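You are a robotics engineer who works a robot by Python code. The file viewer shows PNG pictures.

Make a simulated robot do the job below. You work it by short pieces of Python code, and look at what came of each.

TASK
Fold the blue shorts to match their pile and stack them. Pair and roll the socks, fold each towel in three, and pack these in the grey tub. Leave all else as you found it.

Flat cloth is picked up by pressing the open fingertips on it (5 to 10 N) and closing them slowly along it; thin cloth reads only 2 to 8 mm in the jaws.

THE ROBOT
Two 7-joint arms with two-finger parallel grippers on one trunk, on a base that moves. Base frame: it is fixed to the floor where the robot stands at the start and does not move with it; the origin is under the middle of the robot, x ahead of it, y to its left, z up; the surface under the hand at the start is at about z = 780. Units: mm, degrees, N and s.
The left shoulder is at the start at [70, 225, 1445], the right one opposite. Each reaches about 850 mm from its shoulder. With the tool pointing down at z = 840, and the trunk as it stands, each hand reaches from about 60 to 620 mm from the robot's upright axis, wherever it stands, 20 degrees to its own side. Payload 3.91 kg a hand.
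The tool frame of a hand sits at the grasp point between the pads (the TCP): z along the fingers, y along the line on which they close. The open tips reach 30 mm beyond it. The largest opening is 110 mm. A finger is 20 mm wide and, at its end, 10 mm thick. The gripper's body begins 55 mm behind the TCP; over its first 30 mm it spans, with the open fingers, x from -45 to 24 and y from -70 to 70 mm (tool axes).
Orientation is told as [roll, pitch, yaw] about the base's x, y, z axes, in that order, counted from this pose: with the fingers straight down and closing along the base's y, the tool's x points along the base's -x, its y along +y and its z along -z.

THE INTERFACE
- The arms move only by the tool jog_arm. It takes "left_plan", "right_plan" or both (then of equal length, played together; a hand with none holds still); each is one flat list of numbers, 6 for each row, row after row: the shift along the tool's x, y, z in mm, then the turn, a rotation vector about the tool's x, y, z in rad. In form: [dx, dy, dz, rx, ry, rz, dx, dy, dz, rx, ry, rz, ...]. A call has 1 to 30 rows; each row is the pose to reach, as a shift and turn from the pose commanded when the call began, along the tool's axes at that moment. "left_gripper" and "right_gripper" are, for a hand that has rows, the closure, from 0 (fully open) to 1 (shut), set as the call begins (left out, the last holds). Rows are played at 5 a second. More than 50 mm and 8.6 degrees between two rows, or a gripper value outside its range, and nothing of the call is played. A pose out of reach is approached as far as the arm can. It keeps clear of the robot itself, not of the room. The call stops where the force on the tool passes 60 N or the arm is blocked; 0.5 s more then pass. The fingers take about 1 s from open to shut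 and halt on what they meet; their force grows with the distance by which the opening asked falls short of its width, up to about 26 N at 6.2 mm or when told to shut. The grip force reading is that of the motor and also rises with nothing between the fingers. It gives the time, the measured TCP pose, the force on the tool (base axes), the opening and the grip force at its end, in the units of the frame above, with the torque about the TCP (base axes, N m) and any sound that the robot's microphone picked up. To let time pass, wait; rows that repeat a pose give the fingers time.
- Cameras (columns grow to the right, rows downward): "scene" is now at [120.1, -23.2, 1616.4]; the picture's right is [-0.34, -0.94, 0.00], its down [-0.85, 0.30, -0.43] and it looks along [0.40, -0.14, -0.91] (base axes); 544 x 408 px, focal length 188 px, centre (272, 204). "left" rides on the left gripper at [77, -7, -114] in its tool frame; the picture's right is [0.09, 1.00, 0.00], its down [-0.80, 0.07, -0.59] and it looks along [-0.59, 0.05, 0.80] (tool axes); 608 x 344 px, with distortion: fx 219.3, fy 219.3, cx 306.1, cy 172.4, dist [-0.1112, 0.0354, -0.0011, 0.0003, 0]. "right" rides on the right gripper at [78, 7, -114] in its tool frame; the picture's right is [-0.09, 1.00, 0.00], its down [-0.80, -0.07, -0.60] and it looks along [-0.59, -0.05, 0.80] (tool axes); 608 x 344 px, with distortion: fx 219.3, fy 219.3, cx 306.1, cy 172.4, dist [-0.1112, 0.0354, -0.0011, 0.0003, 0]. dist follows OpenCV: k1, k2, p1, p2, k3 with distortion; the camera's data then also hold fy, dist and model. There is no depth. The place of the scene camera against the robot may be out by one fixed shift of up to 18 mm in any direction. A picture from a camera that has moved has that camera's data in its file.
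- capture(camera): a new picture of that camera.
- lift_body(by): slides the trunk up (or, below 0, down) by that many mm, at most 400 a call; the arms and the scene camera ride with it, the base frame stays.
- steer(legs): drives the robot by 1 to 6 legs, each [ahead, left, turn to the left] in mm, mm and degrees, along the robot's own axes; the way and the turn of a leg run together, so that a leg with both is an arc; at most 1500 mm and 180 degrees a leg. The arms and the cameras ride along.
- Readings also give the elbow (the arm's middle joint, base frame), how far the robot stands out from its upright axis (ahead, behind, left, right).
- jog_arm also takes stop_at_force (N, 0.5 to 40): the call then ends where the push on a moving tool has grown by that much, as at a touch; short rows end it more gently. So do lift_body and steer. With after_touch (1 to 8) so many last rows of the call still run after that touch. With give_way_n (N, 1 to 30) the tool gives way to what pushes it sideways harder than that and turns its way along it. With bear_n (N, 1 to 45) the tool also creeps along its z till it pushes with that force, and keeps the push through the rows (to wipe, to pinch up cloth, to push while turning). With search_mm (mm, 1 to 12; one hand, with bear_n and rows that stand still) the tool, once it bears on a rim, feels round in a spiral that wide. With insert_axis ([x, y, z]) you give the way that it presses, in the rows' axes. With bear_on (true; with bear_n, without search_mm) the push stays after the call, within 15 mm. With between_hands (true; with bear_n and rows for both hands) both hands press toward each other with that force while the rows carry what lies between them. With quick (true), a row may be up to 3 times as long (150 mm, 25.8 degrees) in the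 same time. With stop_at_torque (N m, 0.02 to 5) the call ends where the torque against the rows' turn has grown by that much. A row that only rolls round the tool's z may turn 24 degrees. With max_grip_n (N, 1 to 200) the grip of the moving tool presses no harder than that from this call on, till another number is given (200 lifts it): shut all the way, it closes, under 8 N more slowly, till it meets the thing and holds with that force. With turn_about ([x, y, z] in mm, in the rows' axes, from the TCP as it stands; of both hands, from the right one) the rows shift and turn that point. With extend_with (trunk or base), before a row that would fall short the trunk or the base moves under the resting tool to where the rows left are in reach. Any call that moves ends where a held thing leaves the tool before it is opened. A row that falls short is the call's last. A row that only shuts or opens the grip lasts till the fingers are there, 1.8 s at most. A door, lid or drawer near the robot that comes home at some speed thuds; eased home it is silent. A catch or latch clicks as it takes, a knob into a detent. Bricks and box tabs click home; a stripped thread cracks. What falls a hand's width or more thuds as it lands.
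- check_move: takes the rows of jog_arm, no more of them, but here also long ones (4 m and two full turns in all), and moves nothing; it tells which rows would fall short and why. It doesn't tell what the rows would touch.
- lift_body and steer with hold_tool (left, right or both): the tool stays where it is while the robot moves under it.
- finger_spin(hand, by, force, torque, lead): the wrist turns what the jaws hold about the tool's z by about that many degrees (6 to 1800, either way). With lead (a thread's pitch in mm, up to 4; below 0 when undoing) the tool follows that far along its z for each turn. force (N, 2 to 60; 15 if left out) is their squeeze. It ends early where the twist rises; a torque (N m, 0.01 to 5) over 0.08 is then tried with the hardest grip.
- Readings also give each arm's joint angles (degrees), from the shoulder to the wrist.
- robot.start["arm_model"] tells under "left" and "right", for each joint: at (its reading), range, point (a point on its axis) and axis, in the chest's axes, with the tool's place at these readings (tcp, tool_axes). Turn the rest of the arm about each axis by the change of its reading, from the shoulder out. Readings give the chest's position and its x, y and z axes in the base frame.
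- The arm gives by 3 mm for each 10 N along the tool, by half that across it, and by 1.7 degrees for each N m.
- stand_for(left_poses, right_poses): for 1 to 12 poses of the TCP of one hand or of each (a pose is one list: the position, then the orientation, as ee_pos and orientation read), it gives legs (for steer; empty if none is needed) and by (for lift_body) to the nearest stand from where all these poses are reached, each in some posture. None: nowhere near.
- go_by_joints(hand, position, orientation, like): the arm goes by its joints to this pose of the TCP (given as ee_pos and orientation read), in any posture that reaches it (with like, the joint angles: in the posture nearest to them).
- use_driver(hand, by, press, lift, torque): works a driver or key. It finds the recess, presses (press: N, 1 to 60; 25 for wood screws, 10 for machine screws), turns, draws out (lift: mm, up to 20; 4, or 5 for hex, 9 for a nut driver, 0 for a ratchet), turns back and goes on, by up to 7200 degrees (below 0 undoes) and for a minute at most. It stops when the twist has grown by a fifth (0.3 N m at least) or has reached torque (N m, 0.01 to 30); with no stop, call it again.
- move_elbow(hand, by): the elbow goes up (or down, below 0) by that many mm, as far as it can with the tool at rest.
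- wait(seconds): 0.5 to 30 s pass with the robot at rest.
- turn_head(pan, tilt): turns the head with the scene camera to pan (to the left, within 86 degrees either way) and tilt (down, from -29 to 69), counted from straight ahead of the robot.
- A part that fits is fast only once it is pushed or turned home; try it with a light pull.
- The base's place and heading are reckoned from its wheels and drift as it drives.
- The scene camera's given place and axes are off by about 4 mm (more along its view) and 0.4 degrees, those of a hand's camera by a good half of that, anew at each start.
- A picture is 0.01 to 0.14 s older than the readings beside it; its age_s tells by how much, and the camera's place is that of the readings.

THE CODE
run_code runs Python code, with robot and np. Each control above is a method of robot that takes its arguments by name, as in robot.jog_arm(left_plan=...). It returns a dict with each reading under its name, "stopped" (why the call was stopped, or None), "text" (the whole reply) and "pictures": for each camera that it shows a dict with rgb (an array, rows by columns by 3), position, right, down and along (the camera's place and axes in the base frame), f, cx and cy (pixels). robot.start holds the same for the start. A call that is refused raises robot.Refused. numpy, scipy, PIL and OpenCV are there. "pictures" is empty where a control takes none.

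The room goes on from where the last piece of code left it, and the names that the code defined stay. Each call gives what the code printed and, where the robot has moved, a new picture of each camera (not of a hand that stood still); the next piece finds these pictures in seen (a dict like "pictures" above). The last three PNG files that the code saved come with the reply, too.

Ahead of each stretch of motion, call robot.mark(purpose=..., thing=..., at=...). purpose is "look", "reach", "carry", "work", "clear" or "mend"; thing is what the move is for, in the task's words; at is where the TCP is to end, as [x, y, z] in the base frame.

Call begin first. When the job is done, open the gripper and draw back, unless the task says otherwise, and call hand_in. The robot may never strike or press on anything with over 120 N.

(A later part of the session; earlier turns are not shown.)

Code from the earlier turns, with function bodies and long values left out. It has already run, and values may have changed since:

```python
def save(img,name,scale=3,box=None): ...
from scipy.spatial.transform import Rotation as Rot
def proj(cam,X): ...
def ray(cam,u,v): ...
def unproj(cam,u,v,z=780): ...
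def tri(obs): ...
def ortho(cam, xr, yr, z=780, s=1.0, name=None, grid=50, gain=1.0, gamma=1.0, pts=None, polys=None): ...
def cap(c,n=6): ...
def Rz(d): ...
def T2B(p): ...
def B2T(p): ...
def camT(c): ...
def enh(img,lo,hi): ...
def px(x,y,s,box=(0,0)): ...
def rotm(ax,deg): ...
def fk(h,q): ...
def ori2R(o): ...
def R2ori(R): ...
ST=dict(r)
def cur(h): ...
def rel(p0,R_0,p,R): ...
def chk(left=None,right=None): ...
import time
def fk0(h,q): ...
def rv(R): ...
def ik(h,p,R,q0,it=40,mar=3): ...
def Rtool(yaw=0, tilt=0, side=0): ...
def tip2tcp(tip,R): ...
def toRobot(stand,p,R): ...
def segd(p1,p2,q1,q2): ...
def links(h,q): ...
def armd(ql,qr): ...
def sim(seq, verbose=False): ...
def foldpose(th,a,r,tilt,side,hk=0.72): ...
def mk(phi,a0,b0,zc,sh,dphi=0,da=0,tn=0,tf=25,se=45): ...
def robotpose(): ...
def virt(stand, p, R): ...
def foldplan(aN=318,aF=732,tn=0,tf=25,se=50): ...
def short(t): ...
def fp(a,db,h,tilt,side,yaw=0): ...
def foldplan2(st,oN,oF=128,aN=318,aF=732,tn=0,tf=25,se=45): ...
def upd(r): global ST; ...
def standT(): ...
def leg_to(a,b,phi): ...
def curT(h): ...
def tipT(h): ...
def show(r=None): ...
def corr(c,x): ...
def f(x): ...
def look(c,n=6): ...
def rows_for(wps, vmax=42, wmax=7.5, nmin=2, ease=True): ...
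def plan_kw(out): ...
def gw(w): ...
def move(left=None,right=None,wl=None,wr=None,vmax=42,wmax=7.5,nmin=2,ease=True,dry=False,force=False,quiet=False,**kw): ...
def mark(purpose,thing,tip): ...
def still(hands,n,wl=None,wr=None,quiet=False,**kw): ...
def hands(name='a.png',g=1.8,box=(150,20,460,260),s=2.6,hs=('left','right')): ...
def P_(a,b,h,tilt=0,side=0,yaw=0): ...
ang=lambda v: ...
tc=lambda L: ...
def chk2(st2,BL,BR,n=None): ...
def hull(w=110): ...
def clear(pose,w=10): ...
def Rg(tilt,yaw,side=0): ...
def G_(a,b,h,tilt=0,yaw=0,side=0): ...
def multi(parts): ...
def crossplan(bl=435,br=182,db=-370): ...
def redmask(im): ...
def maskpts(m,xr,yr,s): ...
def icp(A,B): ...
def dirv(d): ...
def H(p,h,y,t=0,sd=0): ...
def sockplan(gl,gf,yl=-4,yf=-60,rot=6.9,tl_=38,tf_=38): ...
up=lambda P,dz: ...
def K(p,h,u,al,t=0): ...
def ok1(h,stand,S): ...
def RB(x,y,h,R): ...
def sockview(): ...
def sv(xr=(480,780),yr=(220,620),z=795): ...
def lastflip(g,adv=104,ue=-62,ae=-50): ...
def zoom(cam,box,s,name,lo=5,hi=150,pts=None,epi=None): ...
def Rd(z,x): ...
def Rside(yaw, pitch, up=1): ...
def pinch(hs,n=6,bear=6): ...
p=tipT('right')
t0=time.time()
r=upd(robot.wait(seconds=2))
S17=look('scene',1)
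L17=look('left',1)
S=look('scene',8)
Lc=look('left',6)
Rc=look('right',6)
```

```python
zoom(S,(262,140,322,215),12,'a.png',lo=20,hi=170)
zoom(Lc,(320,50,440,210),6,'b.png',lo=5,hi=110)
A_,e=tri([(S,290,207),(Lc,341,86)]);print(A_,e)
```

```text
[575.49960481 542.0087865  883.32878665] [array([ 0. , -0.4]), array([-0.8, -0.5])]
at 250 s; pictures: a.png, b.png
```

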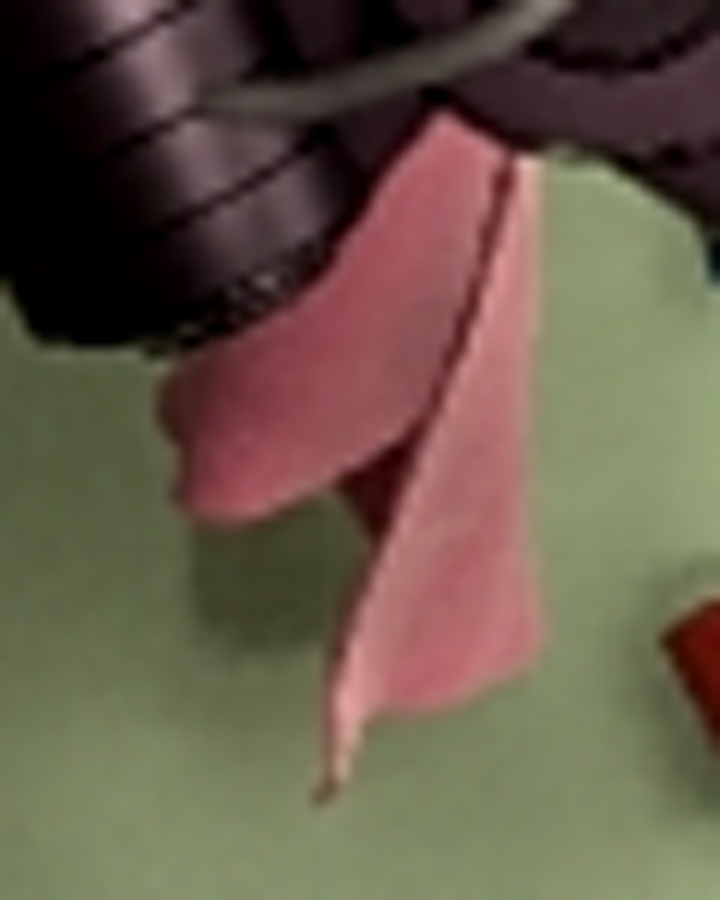

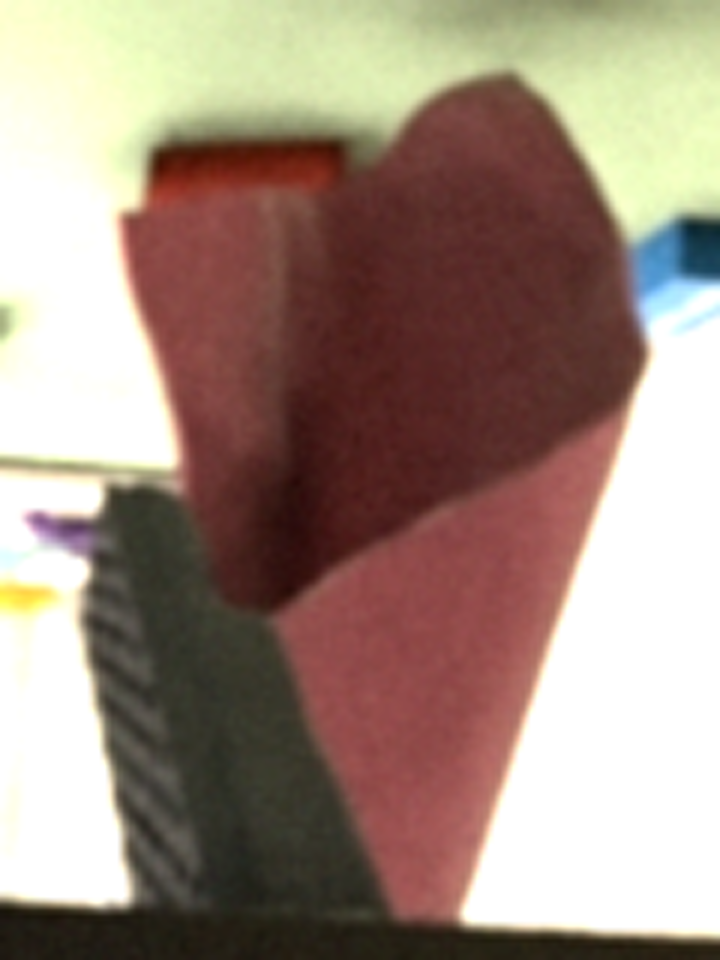

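```python
for s_,l_ in [((322,797),(122,215)),((370,715),(270,190)),((440,715),(300,188)),((540,650),(345,180))]:
    print(tri([(S,*px(*s_,12,(262,140))),(Lc,*px(*l_,6,(320,50)))]))
zoom(Lc,(320,50,440,210),6,'b.png',lo=5,hi=110,epi=[(S,*px(*s_,12,(262,140)),[840,860,880,900,920]) for s_ in [(370,715),(540,650)]])
A_=np.array([575,542,883.])
for yaw in (-25,-40):
  for pitch in (10,20,30,45):
    R=Rside(yaw,pitch,1);g=A_+R[:,2]*25+[0,0,18]
    print(yaw,pitch,ok1('left',standT(),[([470,680,980],Rside(-55,pitch+10,1)),(g-R[:,2]*70,R),(g,R)]), clear((g,R),40))
print([(j['range']) for j in robot.start['arm_model']['left']['joints']] if 'joints' in robot.start['arm_model']['left'] else robot.start['arm_model']['left'])
```

```text
(array([574.90669641, 549.46963575, 886.81987499]), [array([-0. ,  0.3]), array([0.7, 0.4])])
(array([627.5746572 , 527.32826213, 861.85475695]), [array([-0. , -0.5]), array([-0.9, -0.6])])
(array([643.18568373, 497.83875222, 845.12132249]), [array([-0.1, -1.6]), array([-2.8, -1.8])])
(array([681.69887084, 451.18340441, 821.87074417]), [array([-0. , -0.6]), array([-0.9, -0.6])])
-25 10 ok (88, 108)
-25 20 ok (100, 104)
-25 30 ok (113, 101)
-25 45 ok (133, 97)
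-40 10 ok (88, 108)
-40 20 ok (100, 104)
-40 30 ok (113, 101)
-40 45 ok (133, 97)
{'at': [7.08, -0.27, -2.73, 81.68, -4.38, -88.72, 7.04], 'range': [[-66.0, 170.0], [-23.0, 147.0], [-147.0, 147.0], [2.0, 144.0], [-84.0, 84.0], [-115.0, 115.0], [-172.0, 172.0]], 'point': [[65.8, 154.9, 0.4], [65.8, 224.9, 0.4], [77.1, 224.5, -88.9], [123.4, 222.6, -294.7], [407.7, 209.0, -320.0], [482.1, 199.7, -321.4], [482.3, 199.7, -376.4]], 'axis': [[0.0, -1.0, -0.0001], [0.992, 0.0, 0.1261], [-0.1261, 0.0046, 0.992], [-0.0478, -0.9989, -0.0014], [0.0186, -0.0023, 0.9998], [-0.1238, -0.9923, 0.0], [-0.0036, 0.0005, 1.0]], 'slides': [False, False, False, False, False, False, False], 'tcp': [482.8, 199.6, -511.4], 'tool_axes': [[-1.0, 0.0013, -0.0036], [0.0013, 1.0, -0.0005], [0.0036, -0.0005, -1.0]]}
at 250 s; pictures: scene, b.png
```

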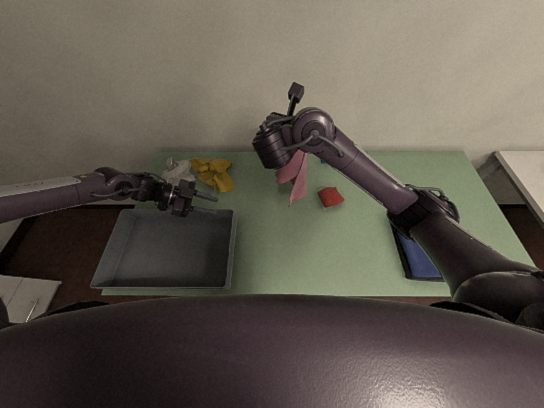

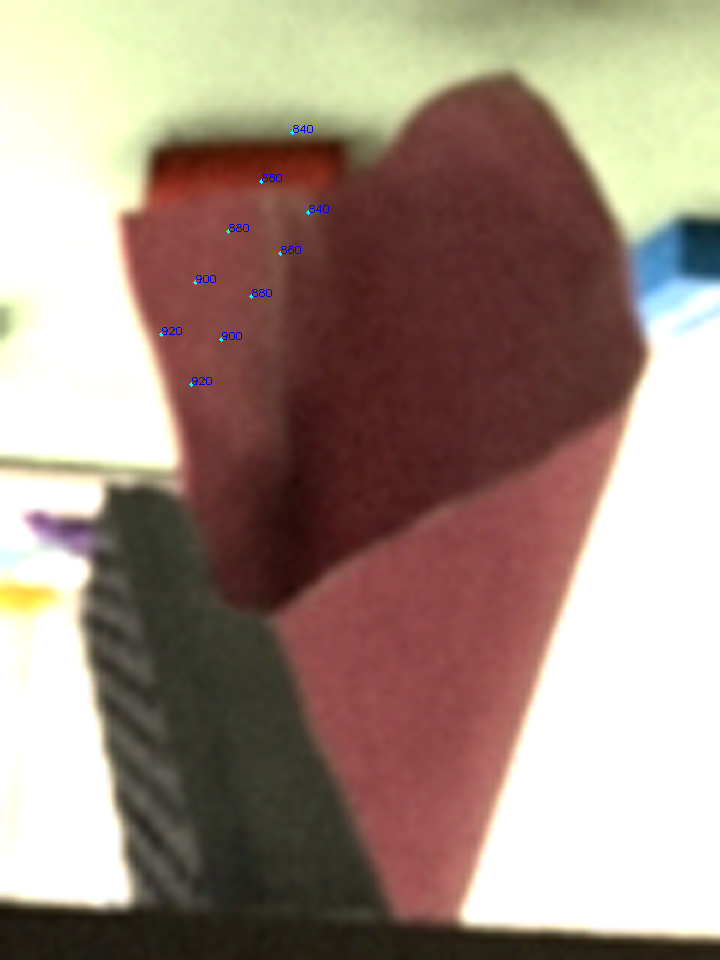

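```python
A_=np.array([575,547,886.])
R=Rside(-25,24,-1);upv=-R[:,0]
g=A_+R[:,2]*28+upv*18
pre=g-R[:,2]*75
print(g,pre,clear((g,R),40))
seqL=[([470,690,1000],Rside(-55,30,-1)),(pre,R),(g,R),([560,640,960],Rd([0.6,0,-0.8],[-0.4,1,-0.5])),([540,790,1100],Rg(15,-90))]
seqR=[(tipT('right'),curT('right')[1])]*3+[([620,490,1200],Rtool(0,65,15)),([540,435,1100],Rtool(0,55,40))]
print(chk2(standT(),seqL,seqR))
mark('reach','pink towel corner',g)
r=move(left=seqL[:2],wl=45)
```

```text
[604.8180087  533.09563419 891.05519223] [542.72150655 562.05170869 921.56044046] (72, 103)
every row is in reach
t 253.6 stand [7.0300e+01 6.1210e+02 1.0000e-01 1.4435e+03]
 left tip [543.9 562.3 921.8] ori [  0.  -65.8 -25.1] F [ 0.1 -1.4 -1.2] w 44.9 gf 0.0 q [  32   20 -107   78   48  -30   51]
 right tip [ 661.3  538.1 1262.5] ori [ -0.8  68.1 157.1] F [ 0.  -1.6 -3.2] w 4.4 gf 25.3 q [  48   18  -53  108  -61 -109  -53]
 left joints allow a turn about the tool's z of: [260.0, -180.0]
at 254 s; pictures: scene, left
```

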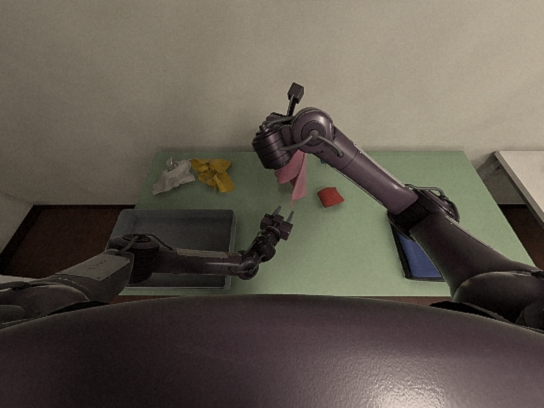

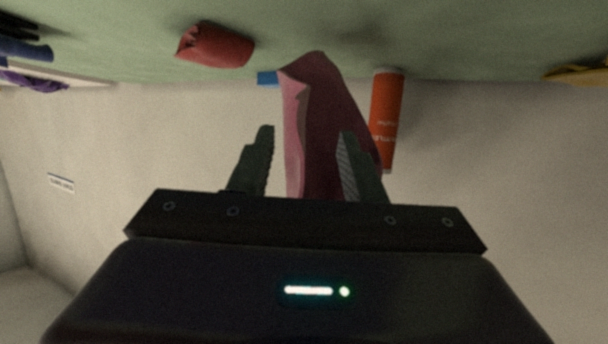

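```python
S2=look('scene',8);L2=look('left',6)
zoom(S2,(262,150,322,235),10,'a.png',lo=20,hi=170,pts=[A_,g])
zoom(L2,(240,40,400,210),5.5,'b.png',lo=5,hi=130,pts=[A_,g])
```

```text
at 256 s; pictures: a.png, b.png
```

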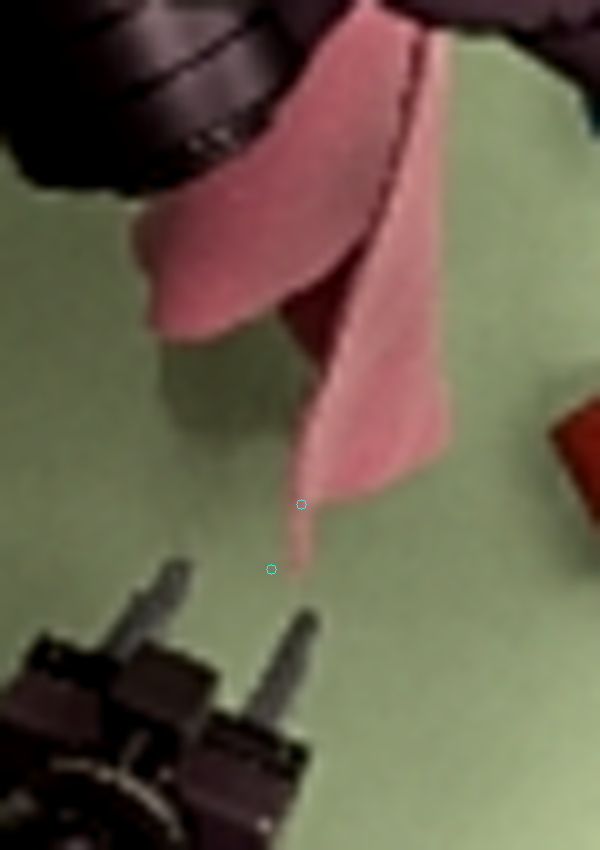

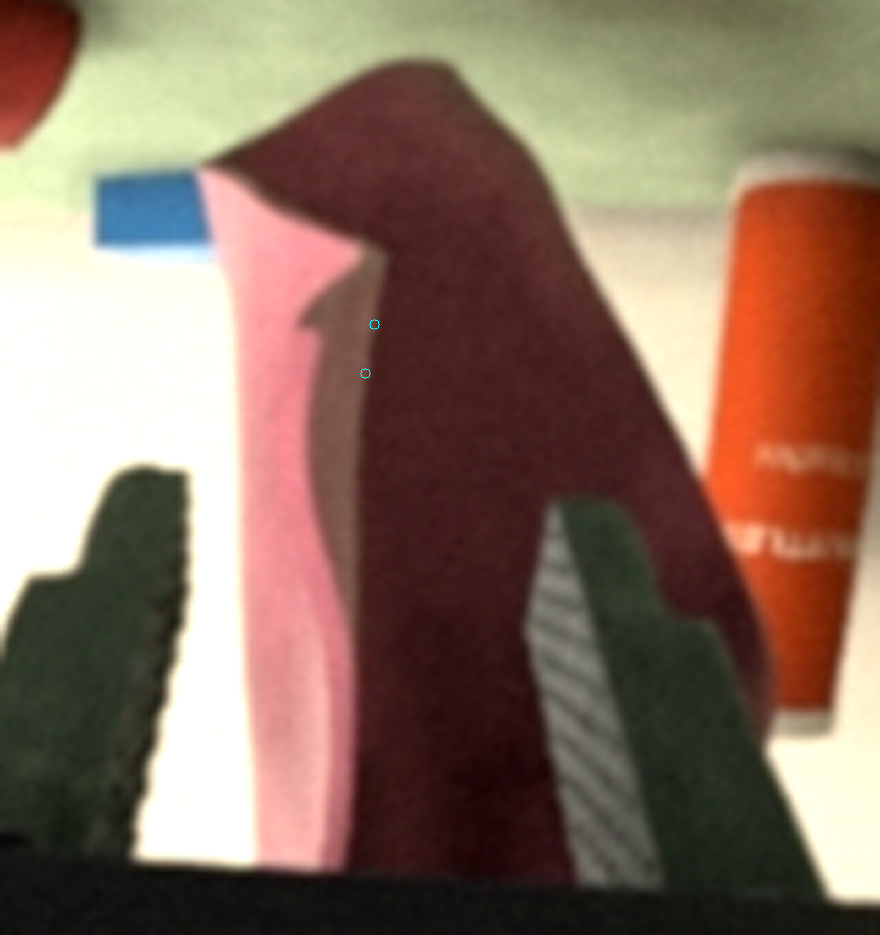

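```python
print(tri([(S2,*px(297,575,10,(262,150))),(L2,*px(300,325,5.5,(240,40)))]))
A_=np.array([572,540,881.])
g=A_+R[:,2]*28+upv*17
r=move(left=[(g,R)],vmax=28,quiet=True)
r=still(['left'],1,wl=0)
hands('a.png',hs=('left',))
```

```text
(array([571.55607363, 535.68594275, 886.86486154]), [array([ 0., -0.]), array([ 0.1, -0. ])])
t 258.3 stand [7.0300e+01 6.1210e+02 1.0000e-01 1.4436e+03]
 left tip [601.2 526.1 884.7] ori [  0.5 -66.1 -25.5] F [-0.6  0.3 -0.5] w 3.3 gf 26.2 q [  32    7 -103   55   39  -23   61]
 right tip [ 661.3  537.8 1262.4] ori [ -0.9  68.1 157.1] F [-0.4 -2.5 -3.2] w 4.4 gf 25.9 q [  48   18  -53  108  -61 -109  -53]
 left joints allow a turn about the tool's z of: [280.0, -170.0]
at 259 s; pictures: scene, left, a.png
```

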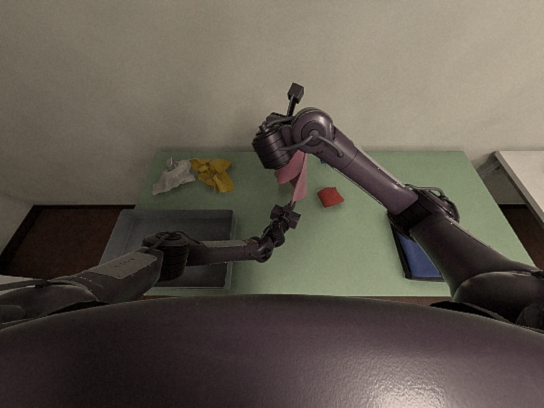

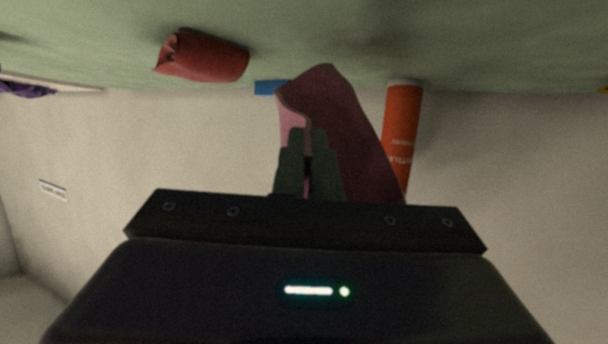

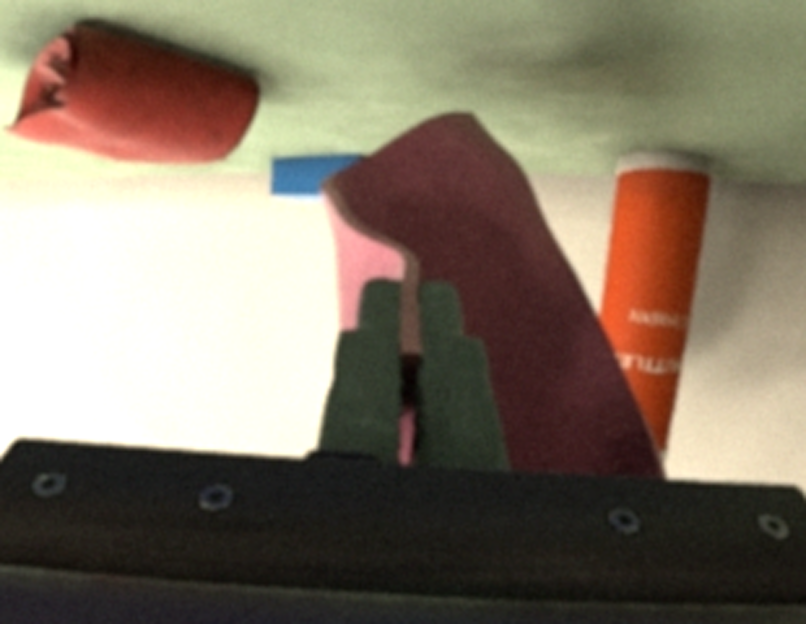

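```python
nowL=(tipT('left'),curT('left')[1]);nowR=(tipT('right'),curT('right')[1])
def layplan(aA,bT,bE):
    aC=aA+372
    L=[G_(aA+15,bT,305,10,0,-15),G_(aA+5,bT-60,230,5,0,-5),G_(aA,(bT+bE)/2-30,120,0,0,5),G_(aA,bE+8,18,0,0,15)]
    Rr=[G_(aC+5,bT,305,25,90,-15),G_(aC,bT-60,230,15,90,-10),G_(aC,(bT+bE)/2-30,120,8,90,-5),G_(aC,bE,22,0,90,0)]
    return L,Rr
for st in [(200,560,0,1443),(200,520,15,1443),(200,470,25,1443),(200,560,0,1350),(200,520,15,1350),(200,470,25,1350),(200,420,35,1350),(200,420,35,1443)]:
    L,Rr=layplan(420,700,475)
    print(st,ok1('left',st,L),ok1('right',st,Rr),chk2(st,L,Rr),'| D',ok1('left',st,[G_(700,720,100,0,-90),G_(815,715,8,0,-90)]))
```

```text
(200, 560, 0, 1443) r1:48 r1:44 ['left hand would fall short: row 1, 2, 3, 4 (row 1: joint 4, 5 at its end (1 is at the shoulder); short by 49.0 mm and 7.0 degrees', "right hand would fall short: row 1, 2, 4 (row 1: the arm would meet the robot's body; short by 44.0 mm and 13.0 degrees"] | D r2:54
(200, 520, 15, 1443) r4:52 ok ["left hand would fall short: row 4 (row 4: the arm would meet the robot's body; short by 52.0 mm and 5.0 degrees"] | D r2:85
(200, 470, 25, 1443) r4:41 ok ["left hand would fall short: row 4 (row 4: the arm would meet the robot's body; short by 42.0 mm and 3.0 degrees"] | D r2:123
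(200, 560, 0, 1350) r1:124 r1:42 ['left hand would fall short: row 1, 2, 3, 4 (row 1: joint 4, 5 at its end (1 is at the shoulder); short by 124.0 mm and 15.0 degrees', "right hand would fall short: row 1, 2 (row 1: the arm would meet the robot's body; short by 42.0 mm and 15.0 degrees"] | D r2:4
(200, 520, 15, 1350) r1:69 ok ['left hand would fall short: row 1, 2, 3, 4 (row 1: joint 4, 5 at its end (1 is at the shoulder); short by 69.0 mm and 9.0 degrees'] | D r2:36
(200, 470, 25, 1350) r3:82 ok ['left hand would fall short: row 3, 4 (row 3: joint 5, 7 at its end (1 is at the shoulder); short by 82.0 mm and 7.0 degrees'] | D r2:77
(200, 420, 35, 1350) r4:33 ok ["left hand would fall short: row 4 (row 4: the arm would meet the robot's body; short by 31.0 mm and 2.0 degrees"] | D r2:141
(200, 420, 35, 1443) r4:33 ok ["left hand would fall short: row 4 (row 4: the arm would meet the robot's body; short by 33.0 mm and 3.0 degrees"] | D r1:14
at 259 s; pictures: scene
```

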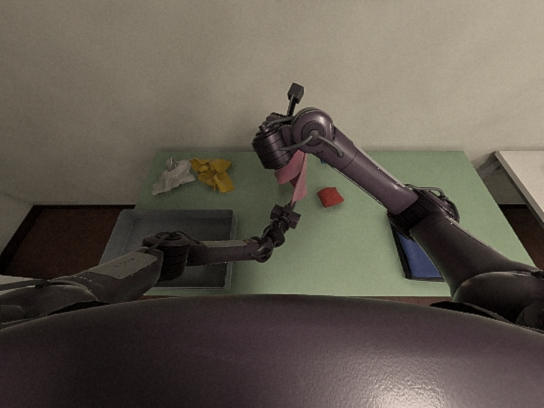

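```python
def layplan(aA,bT,bE):
    aC=aA+372
    L=[G_(aA+15,bT,305,0,0,-20),G_(aA+5,bT-60,230,0,0,-12),G_(aA,(bT+bE)/2-30,120,0,0,-5),G_(aA,bE+12,30,0,0,0)]
    Rr=[G_(aC+5,bT,305,30,90,-5),G_(aC,bT-60,230,25,90,-5),G_(aC,(bT+bE)/2-30,120,20,90,-5),G_(aC,bE,25,15,90,0)]
    return L,Rr
for a0,b0,ph in [(200,480,10),(200,450,10),(200,470,15),(190,500,10),(200,440,15),(200,480,5)]:
    st=(a0,b0,ph,1443)
    L,Rr=layplan(420,690,480)
    out=[ok1('left',st,L),ok1('right',st,Rr)]
    for z in (1320,1260):
        s2=(a0,b0,ph,z)
        out+=['|',ok1('left',s2,[G_(700,720,100,0,-90),G_(815,720,8,0,-90)]),ok1('right',s2,[G_(792,480,20,0,90)]),ok1('left',s2,[G_(550,720,30,45,-90),G_(410,720,8,0,-90)]),ok1('right',s2,[G_(550,480,30,45,90),G_(410,480,8,0,90)])]
    print(st,*out)
```

```text
(200, 480, 10, 1443) ok ok | r2:25 ok ok r1:180 | ok ok ok r1:164
(200, 450, 10, 1443) ok r1:17 | r2:25 ok ok r1:178 | ok ok ok r1:165
(200, 470, 15, 1443) ok ok | r2:46 ok ok r1:206 | r2:24 ok ok r1:173
(190, 500, 10, 1443) ok ok | r2:35 ok ok r1:168 | r2:13 ok ok r1:152
(200, 440, 15, 1443) ok ok | r2:46 ok ok r1:193 | r2:25 ok ok r1:171
(200, 480, 5, 1443) ok r1:27 | r2:4 ok ok r1:160 | ok ok ok r1:142
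at 259 s; pictures: scene
```

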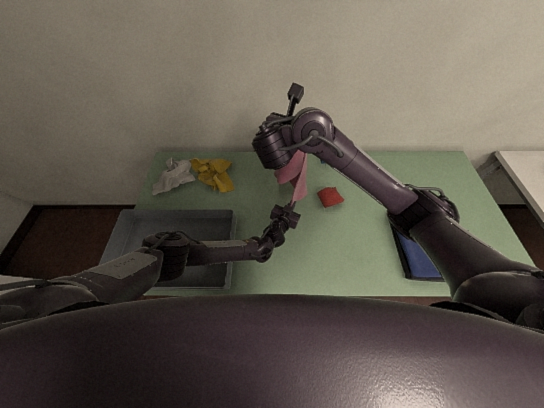

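```python
def layplan(aA,bT,bE):
    aC=aA+372
    L=[G_(aA+10,bT,295,0,0,-20),G_(aA+5,bT-45,235,0,0,-12),G_(aA,bE+115,120,0,0,-5),G_(aA,bE+12,30,0,0,0)]
    Rr=[G_(aC+5,bT,300,30,90,-5),G_(aC,bT-45,240,25,90,-5),G_(aC,bE+110,125,20,90,-5),G_(aC,bE,25,12,90,0)]
    return L,Rr
def rel(st_from,st_to,P):
    # pose P as it stands for st_from -> the same robot-frame pose when the robot is at st_to
    p,R=P;p=np.array(p,float);Rm=Rz(st_to[2]-st_from[2])
    return (Rm@(p-[st_from[0],st_from[1],0])+[st_to[0],st_to[1],0],Rm@R)
for a0,b0,ph in [(200,450,14),(200,440,14),(200,440,18),(205,430,18),(205,450,18)]:
    st=(a0,b0,ph,1443)
    L,Rr=layplan(410,700,445)
    s2=(a0,b0,ph,1250)
    cur=standT()
    cL=up(rel(st,cur,L[0]),30);cR=up(rel(st,cur,Rr[0]),30)
    midL=([470,600,960],Rd([0.6,-0.3,-0.75],[-0.6,0,-0.6]));midR=([680,600,1200],Rd([0.75,-0.3,-0.55],[0.2,-0.7,0.7]))
    print(st,np.round(cL[0]),np.round(cR[0]),multi([(cur,[midL,cL],[midR,cR]),(st,L,Rr),(s2,[G_(600,600,120,0,-45),G_(805,685,8,0,-90),G_(690,685,110,10,-90),G_(545,685,30,45,-90),G_(400,685,8,0,-90)],[Rr[-1],Rr[-1],G_(690,445,110,10,90),G_(545,445,30,45,90),G_(400,445,8,0,90)])]))
```

```text
Traceback (most recent call last):
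  File "code96", line 18, in <module>
    print(st,np.round(cL[0]),np.round(cR[0]),multi([(cur,[midL,cL],[midR,cR]),(st,L,Rr),(s2,[G_(600,600,120,0,-45),G_(805,685,8,0,-90),G_(690,685,110,10,-90),G_(545,685,30,45,-90),G_(400,685,8,0,-90)],[Rr[-1],Rr[-1],G_(690,445,110,10,90),G_(545,445,30,45,90),G_(400,445,8,0,90)])]))
                                             ~~~~~^^^^^^^^^^^^^^^^^^^^^^^^^^^^^^^^^^^^^^^^^^^^^^^^^^^^^^^^^^^^^^^^^^^^^^^^^^^^^^^^^^^^^^^^^^^^^^^^^^^^^^^^^^^^^^^^^^^^^^^^^^^^^^^^^^^^^^^^^^^^^^^^^^^^^^^^^^^^^^^^^^^^^^^^^^^^^^^^^^^^^^^^^^^^^^^^^^^^^^^^^^^^^^^^^^^^^^^^^^^^^^^^^^^^^^^
  File "code30", line 7, in multi
    return short(chk(L or None,Rr or None))
                 ~~~^^^^^^^^^^^^^^^^^^^^^^
  File "code7", line 10, in chk
    p0,Rr=cur(h);kw[h+'_plan']=[float(x) for p,R in L for x in rel(p0,Rr,p,R)]
          ~~~^^^
TypeError: 'tuple' object is not callable
at 259 s; pictures: none, as the robot has not moved
```

```python
import linecache,re
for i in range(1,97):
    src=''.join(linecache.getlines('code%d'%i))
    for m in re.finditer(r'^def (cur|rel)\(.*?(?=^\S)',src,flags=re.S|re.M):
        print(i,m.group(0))
import types
FN={k:v for k,v in globals().items() if isinstance(v,types.FunctionType)}
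print(sorted(FN))
# names the helpers use that are not functions any more
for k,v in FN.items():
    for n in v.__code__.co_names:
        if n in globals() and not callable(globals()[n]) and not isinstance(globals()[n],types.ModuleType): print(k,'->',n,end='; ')
```

```text
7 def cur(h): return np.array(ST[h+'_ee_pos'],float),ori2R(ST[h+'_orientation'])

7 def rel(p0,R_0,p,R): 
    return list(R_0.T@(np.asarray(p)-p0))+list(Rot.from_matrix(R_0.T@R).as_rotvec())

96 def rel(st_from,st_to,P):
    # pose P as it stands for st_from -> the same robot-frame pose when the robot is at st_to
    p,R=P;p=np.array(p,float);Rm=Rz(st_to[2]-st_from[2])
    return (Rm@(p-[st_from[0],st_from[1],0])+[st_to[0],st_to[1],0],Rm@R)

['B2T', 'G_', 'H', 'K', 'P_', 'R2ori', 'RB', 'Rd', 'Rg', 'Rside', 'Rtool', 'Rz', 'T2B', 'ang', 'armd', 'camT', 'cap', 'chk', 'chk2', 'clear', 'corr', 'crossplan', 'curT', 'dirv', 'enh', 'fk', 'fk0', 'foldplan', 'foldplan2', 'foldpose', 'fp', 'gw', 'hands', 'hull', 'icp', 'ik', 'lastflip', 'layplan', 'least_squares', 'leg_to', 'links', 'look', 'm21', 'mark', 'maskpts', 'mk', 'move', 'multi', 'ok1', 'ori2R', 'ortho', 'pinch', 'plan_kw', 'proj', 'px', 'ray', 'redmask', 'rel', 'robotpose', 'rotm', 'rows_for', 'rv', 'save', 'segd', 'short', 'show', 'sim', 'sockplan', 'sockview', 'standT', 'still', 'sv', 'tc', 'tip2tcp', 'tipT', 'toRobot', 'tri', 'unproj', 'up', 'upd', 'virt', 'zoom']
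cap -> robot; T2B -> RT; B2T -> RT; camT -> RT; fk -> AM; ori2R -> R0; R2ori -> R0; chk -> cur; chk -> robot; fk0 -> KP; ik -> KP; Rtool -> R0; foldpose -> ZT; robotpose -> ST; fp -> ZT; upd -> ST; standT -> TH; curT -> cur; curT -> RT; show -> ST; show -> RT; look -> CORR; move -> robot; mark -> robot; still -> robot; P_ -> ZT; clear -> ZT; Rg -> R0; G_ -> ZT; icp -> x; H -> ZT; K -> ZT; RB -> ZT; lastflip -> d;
at 259 s; pictures: none, as the robot has not moved
```

```python
def cur(h): return np.array(ST[h+'_ee_pos'],float),ori2R(ST[h+'_orientation'])
def rel(p0,R_0,p,R): 
    return list(R_0.T@(np.asarray(p)-p0))+list(Rot.from_matrix(R_0.T@R).as_rotvec())
def ride(st_from,st_to,P):
    p,R=P;p=np.array(p,float);Rm=Rz(st_to[2]-st_from[2])
    return (Rm@(p-[st_from[0],st_from[1],0])+[st_to[0],st_to[1],0],Rm@R)
for a0,b0,ph in [(200,450,14),(200,440,14),(200,440,18),(205,430,18),(205,450,18)]:
    st=(a0,b0,ph,1443)
    L,Rr=layplan(410,700,445)
    s2=(a0,b0,ph,1250)
    s0=standT()
    cL=up(ride(st,s0,L[0]),30);cR=up(ride(st,s0,Rr[0]),30)
    midL=([470,600,960],Rd([0.6,-0.3,-0.75],[-0.6,0,-0.6]));midR=([680,600,1200],Rd([0.75,-0.3,-0.55],[0.2,-0.7,0.7]))
    print(st,np.round(cL[0]),np.round(cR[0]),multi([(s0,[midL,cL],[midR,cR]),(st,L,Rr),(s2,[G_(600,600,120,0,-45),G_(805,685,8,0,-90),G_(690,685,110,10,-90),G_(545,685,30,45,-90),G_(400,685,8,0,-90)],[Rr[-1],Rr[-1],G_(690,445,110,10,90),G_(545,445,30,45,90),G_(400,445,8,0,90)])]))
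```

```text
(200, 450, 14, 1443) [ 344.  802. 1104.] [ 700.  714. 1109.] ['left hand would fall short: row 8 (row 8: joint 3 at its end (1 is at the shoulder); short by 6.0 mm and 1.0 degrees']
(200, 440, 14, 1443) [ 346.  812. 1104.] [ 703.  724. 1109.] ['left hand would fall short: row 8 (row 8: joint 3 at its end (1 is at the shoulder); short by 6.0 mm and 1.0 degrees', "right hand would fall short: row 9 (row 9: the arm would meet the robot's body; short by 103.0 mm and 2.0 degrees"]
(200, 440, 18, 1443) [ 360.  792. 1104.] [ 709.  679. 1109.] ['left hand would fall short: row 8 (row 8: joint 3 at its end (1 is at the shoulder); short by 23.0 mm and 4.0 degrees']
(205, 430, 18, 1443) [ 358.  803. 1104.] [ 707.  690. 1109.] ['left hand would fall short: row 8 (row 8: joint 3 at its end (1 is at the shoulder); short by 18.0 mm and 3.0 degrees', "right hand would fall short: row 11 (row 11: the arm would meet the robot's body; short by 19.0 mm and 7.0 degrees"]
(205, 450, 18, 1443) [ 352.  784. 1104.] [ 701.  671. 1109.] ['left hand would fall short: row 8 (row 8: joint 3 at its end (1 is at the shoulder); short by 18.0 mm and 3.0 degrees']
at 259 s; pictures: scene
```

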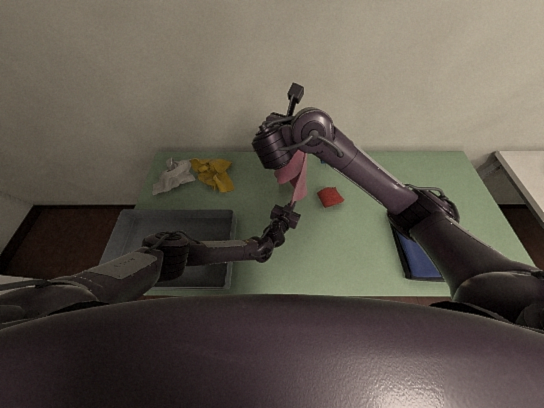

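```python
st1=(200,455,14,1443);s0=standT()
L,Rr=layplan(410,700,445)
cL=ride(st1,s0,L[0]);cR=ride(st1,s0,Rr[0])
cL=(cL[0]+[0,-70,35],cL[1]);cR=(cR[0]+[0,-70,35],cR[1])
midL=([450,600,960],Rd([0.6,-0.3,-0.75],[-0.6,0,-0.6]));midR=([685,590,1200],Rd([0.75,-0.3,-0.55],[0.2,-0.7,0.7]))
print(cL[0],cR[0],np.linalg.norm(cL[0]-cR[0]))
mark('work','pink towel: spread it',cL[0])
r=move(left=[midL,cL],right=[midR,cR],vmax=36)
```

```text
[ 342.6813836   727.11695686 1109.        ] [ 698.93433234  638.95326527 1114.        ] 367.03405836516043
t 263.1 stand [7.030e+01 6.121e+02 1.000e-01 1.444e+03]
 left tip [ 341.8  728.2 1108.8] ori [-20.1   0.  -13.5] F [-1.   0.  -1.7] w 3.3 gf 26.1 q [ 47  59 -58 140 -84  -9 149]
 right tip [ 697.9  640.3 1113.7] ori [-30.    4.6  73.8] F [ 0.1  1.3 -1.2] w 4.4 gf 26.6 q [ 43  -4 -43  72 -24 -94 -12]
 left joints allow a turn about the tool's z of: [320.0, -20.0] | right joints allow a turn about the tool's z of: [200.0, -220.0]
at 263 s; pictures: scene, right, left
```

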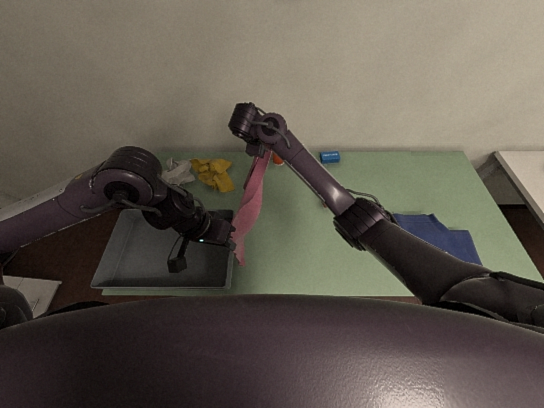

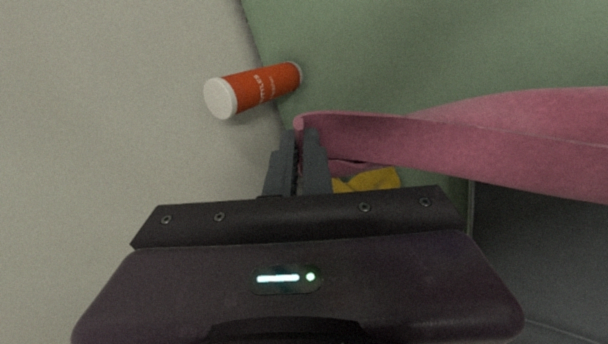

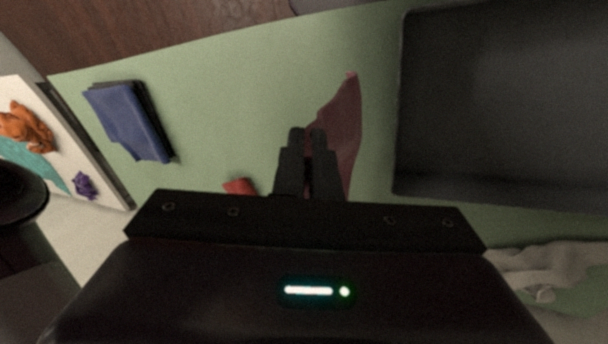

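```python
S2=look('scene',4);R2=look('right',4)
zoom(S2,(205,135,305,280),6.5,'a.png',lo=10,hi=170)
zoom(R2,(250,60,608,230),3.2,'b.png',lo=5,hi=150)
```

```text
at 268 s; pictures: a.png, b.png
```

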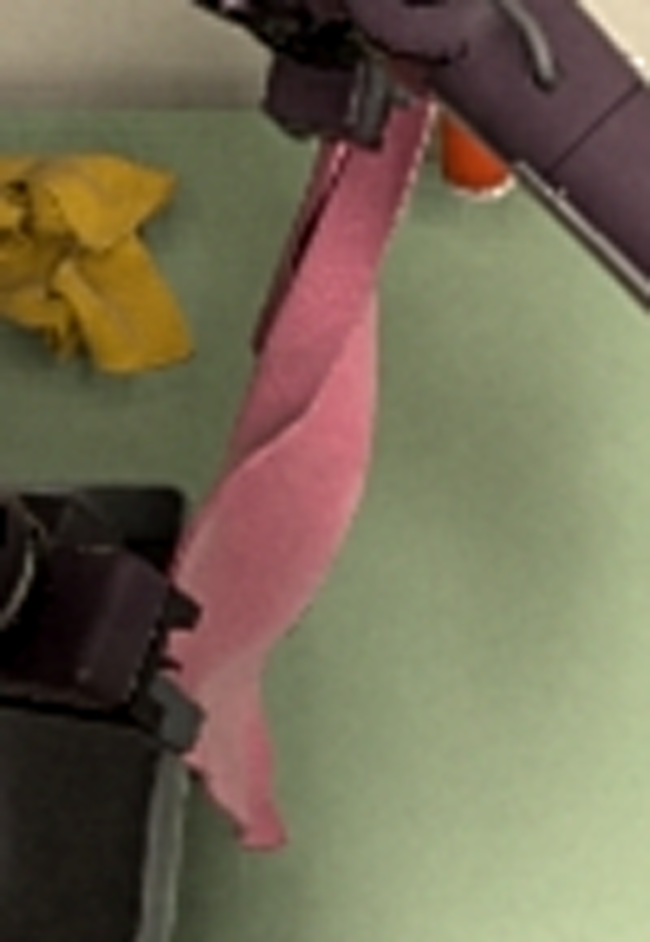

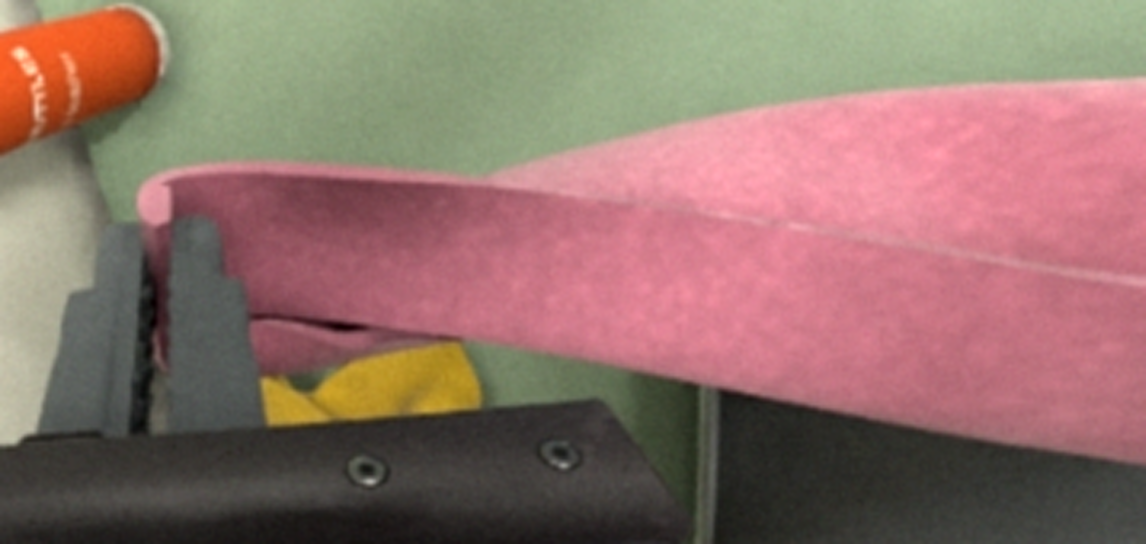

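```python
for nm,p in (('D',(255,350)),('B',(265,845))):
    for z in (830,860,900): print(nm,z,unproj(S2,*px(*p,6.5,(205,135)),z).round())
zoom(R2,(250,60,608,230),3.2,'b.png',lo=5,hi=150,epi=[(S2,*px(255,350,6.5,(205,135)),[830,860,900,950,1000])])
```

```text
D 830 [703. 762. 830.]
D 860 [684. 756. 860.]
D 900 [658. 749. 900.]
B 830 [338. 728. 830.]
B 860 [333. 724. 860.]
B 900 [326. 718. 900.]
at 268 s; pictures: b.png
```

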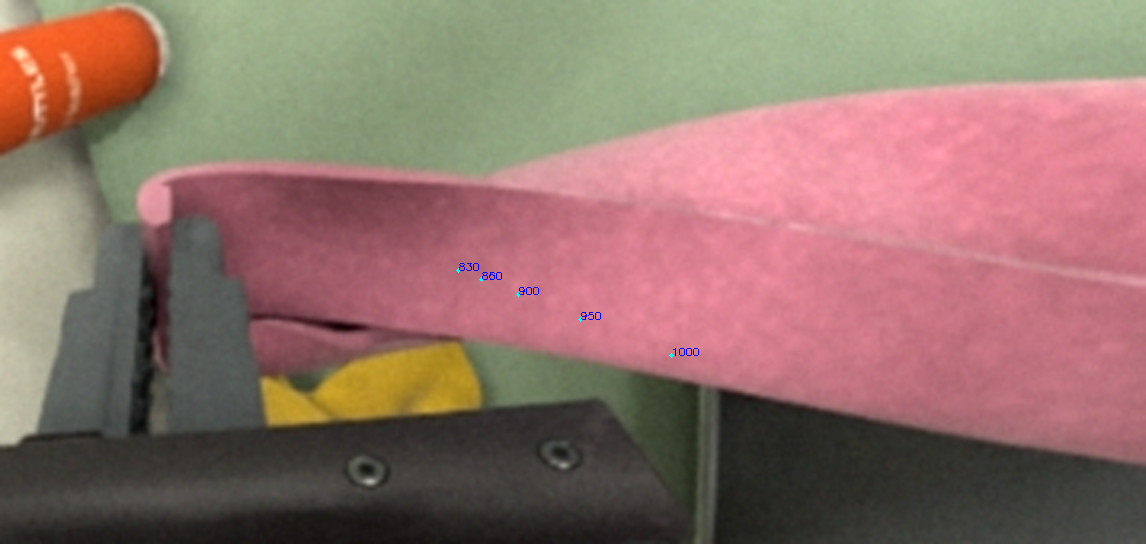

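```python
mark('carry','pink towel',L[-1][0])
r=upd(robot.steer(legs=[leg_to(198,455,14)]));show(r)
```

```text
t 270.1 stand [ 199.   456.2   15.  1444.1]
 left tip [ 436.3  629.9 1108.3] ori [-20.1  -0.    0.6] F [-1.2 -2.1 -0.3] w 3.3 gf 26.3 q [ 47  58 -58 140 -84  -9 149]
 right tip [ 803.1  632.7 1113.3] ori [-29.9   4.4  87.8] F [ 1.5  0.4 -1.9] w 4.4 gf 26.0 q [ 43  -4 -43  72 -24 -94 -12]
at 270 s; pictures: scene, right, left
```

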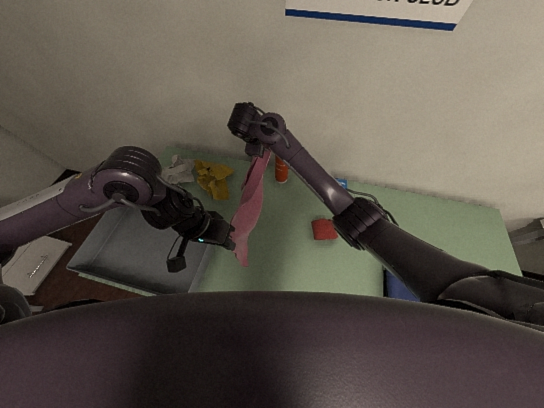

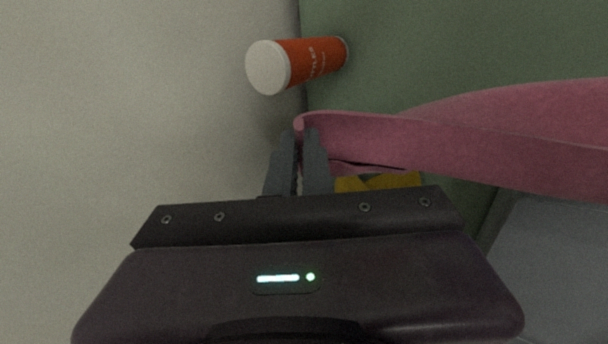

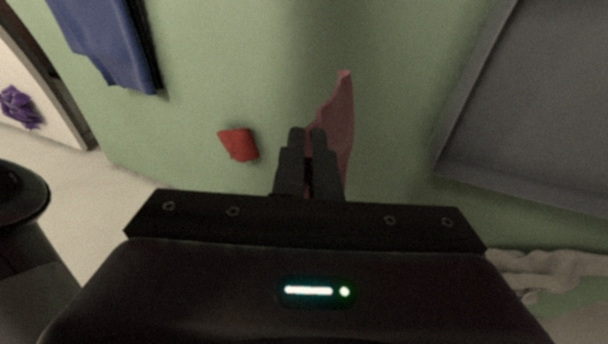

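```python
aA=418;aC=aA+370
L=[G_(aA+8,690,305,0,0,-20),G_(aA+5,660,255,0,0,-14),G_(aA,550,135,0,0,-6),G_(aA,455,32,0,0,0)]
Rr=[G_(aC+5,690,310,30,90,-5),G_(aC,660,260,25,90,-5),G_(aC,548,138,20,90,-5),G_(aC,448,28,10,90,0)]
if move(left=L,right=Rr,vmax=38,dry=True):
    mark('work','pink towel: lay it flat',L[-1][0])
    r=move(left=L,right=Rr,vmax=38)
```

```text
rows 13 every row is in reach
t 278.5 stand [ 198.9  456.2   15.  1443.8]
 left tip [417.5 456.1 811. ] ori [-0.2  0.  -0. ] F [-1.  -1.7 -1.8] w 3.3 gf 26.1 q [ 30   7 -95  78 -56 -54 132]
 right tip [787.9 447.3 807.1] ori [-10.2   0.   90. ] F [ 0.8  1.1 -2.4] w 4.4 gf 25.9 q [ 31   9 -36  42 -29 -52 -20]
 left joints allow a turn about the tool's z of: [170.0, -180.0] | right joints allow a turn about the tool's z of: [130.0, -250.0]
at 279 s; pictures: scene, right, left
```

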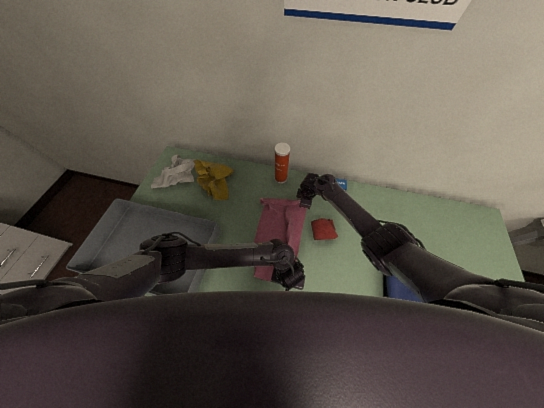

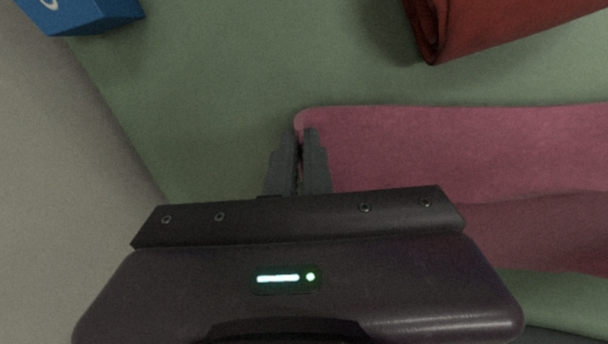

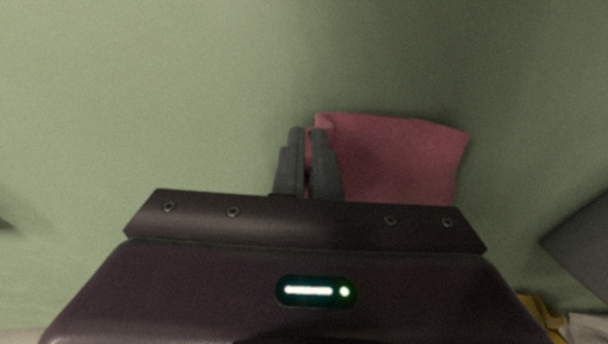

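```python
S2=look('scene',8)
ortho(S2,(330,900),(330,830),783,1.7,'a.png',50,1.8,0.9)
zoom(S2,(245,180,325,290),8,'b.png',lo=10,hi=140)
```

```text
at 279 s; pictures: a.png, b.png
```

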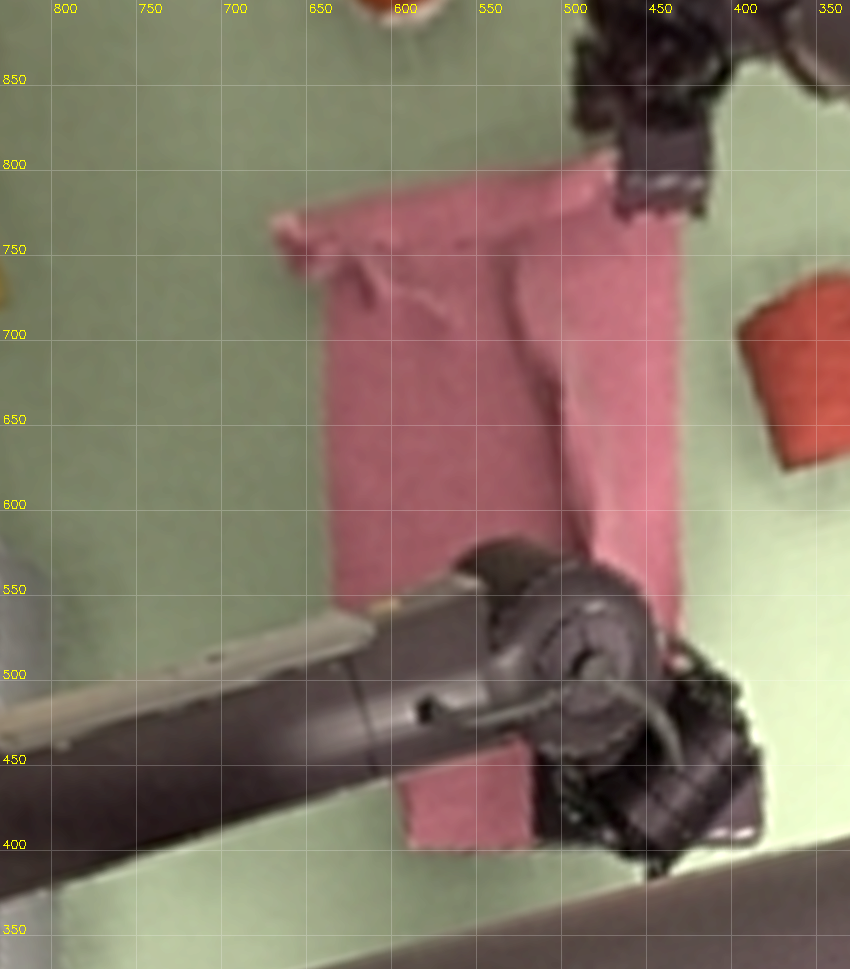

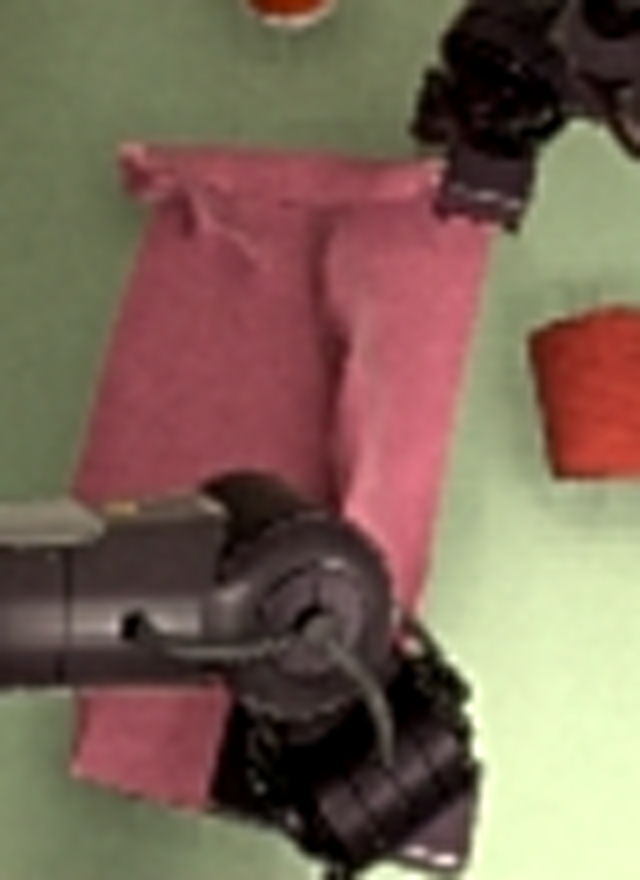

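```python
mark('reach','pink towel far corner',[765,650,790])
L=[G_(425,458,60,0,0,0),G_(520,540,130,8,-35,0),G_(680,640,125,20,-90,0)]
if move(left=L,dry=True):
    r=still(['left'],1,wl=40,quiet=True)
    r=move(left=L,wl=50)
```

```text
rows 17 every row is in reach
t 283.5 stand [ 198.9  456.2   15.  1443.4]
 left tip [679.2 640.4 906.2] ori [ 20.3   0.4 -90.2] F [-1.   0.1 -1.7] w 50.2 gf 0.0 q [  66   24 -107   82  -43  -32   35]
 right tip [787.8 448.  807.3] ori [-10.3   0.1  90. ] F [ 0.3  1.2 -0.4] w 4.4 gf 26.3 q [ 31   9 -36  43 -29 -53 -20]
 left joints allow a turn about the tool's z of: [240.0, -280.0]
at 283 s; pictures: scene, left
```

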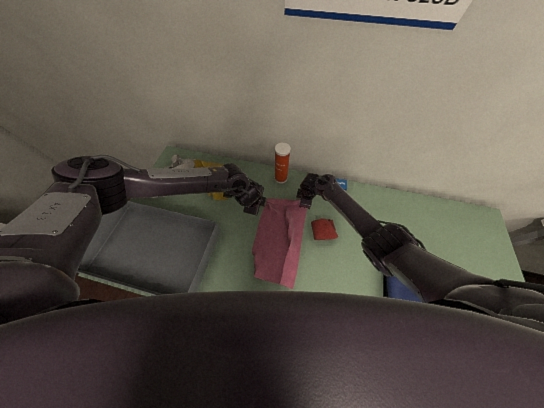

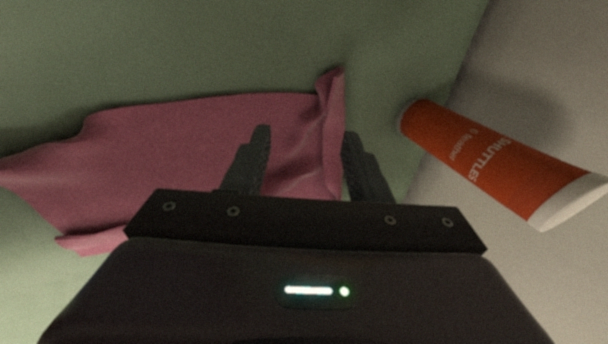

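```python
S3=look('scene',8);L3=look('left',8)
zoom(L3,(270,50,380,210),6,'a.png',lo=5,hi=110)
ortho(S3,(330,900),(330,830),783,1.7,'b.png',50,1.8,0.9)
zoom(L3,(0,40,400,270),3,'c.png',lo=5,hi=120)
```

```text
at 283 s; pictures: a.png, b.png, c.png
```

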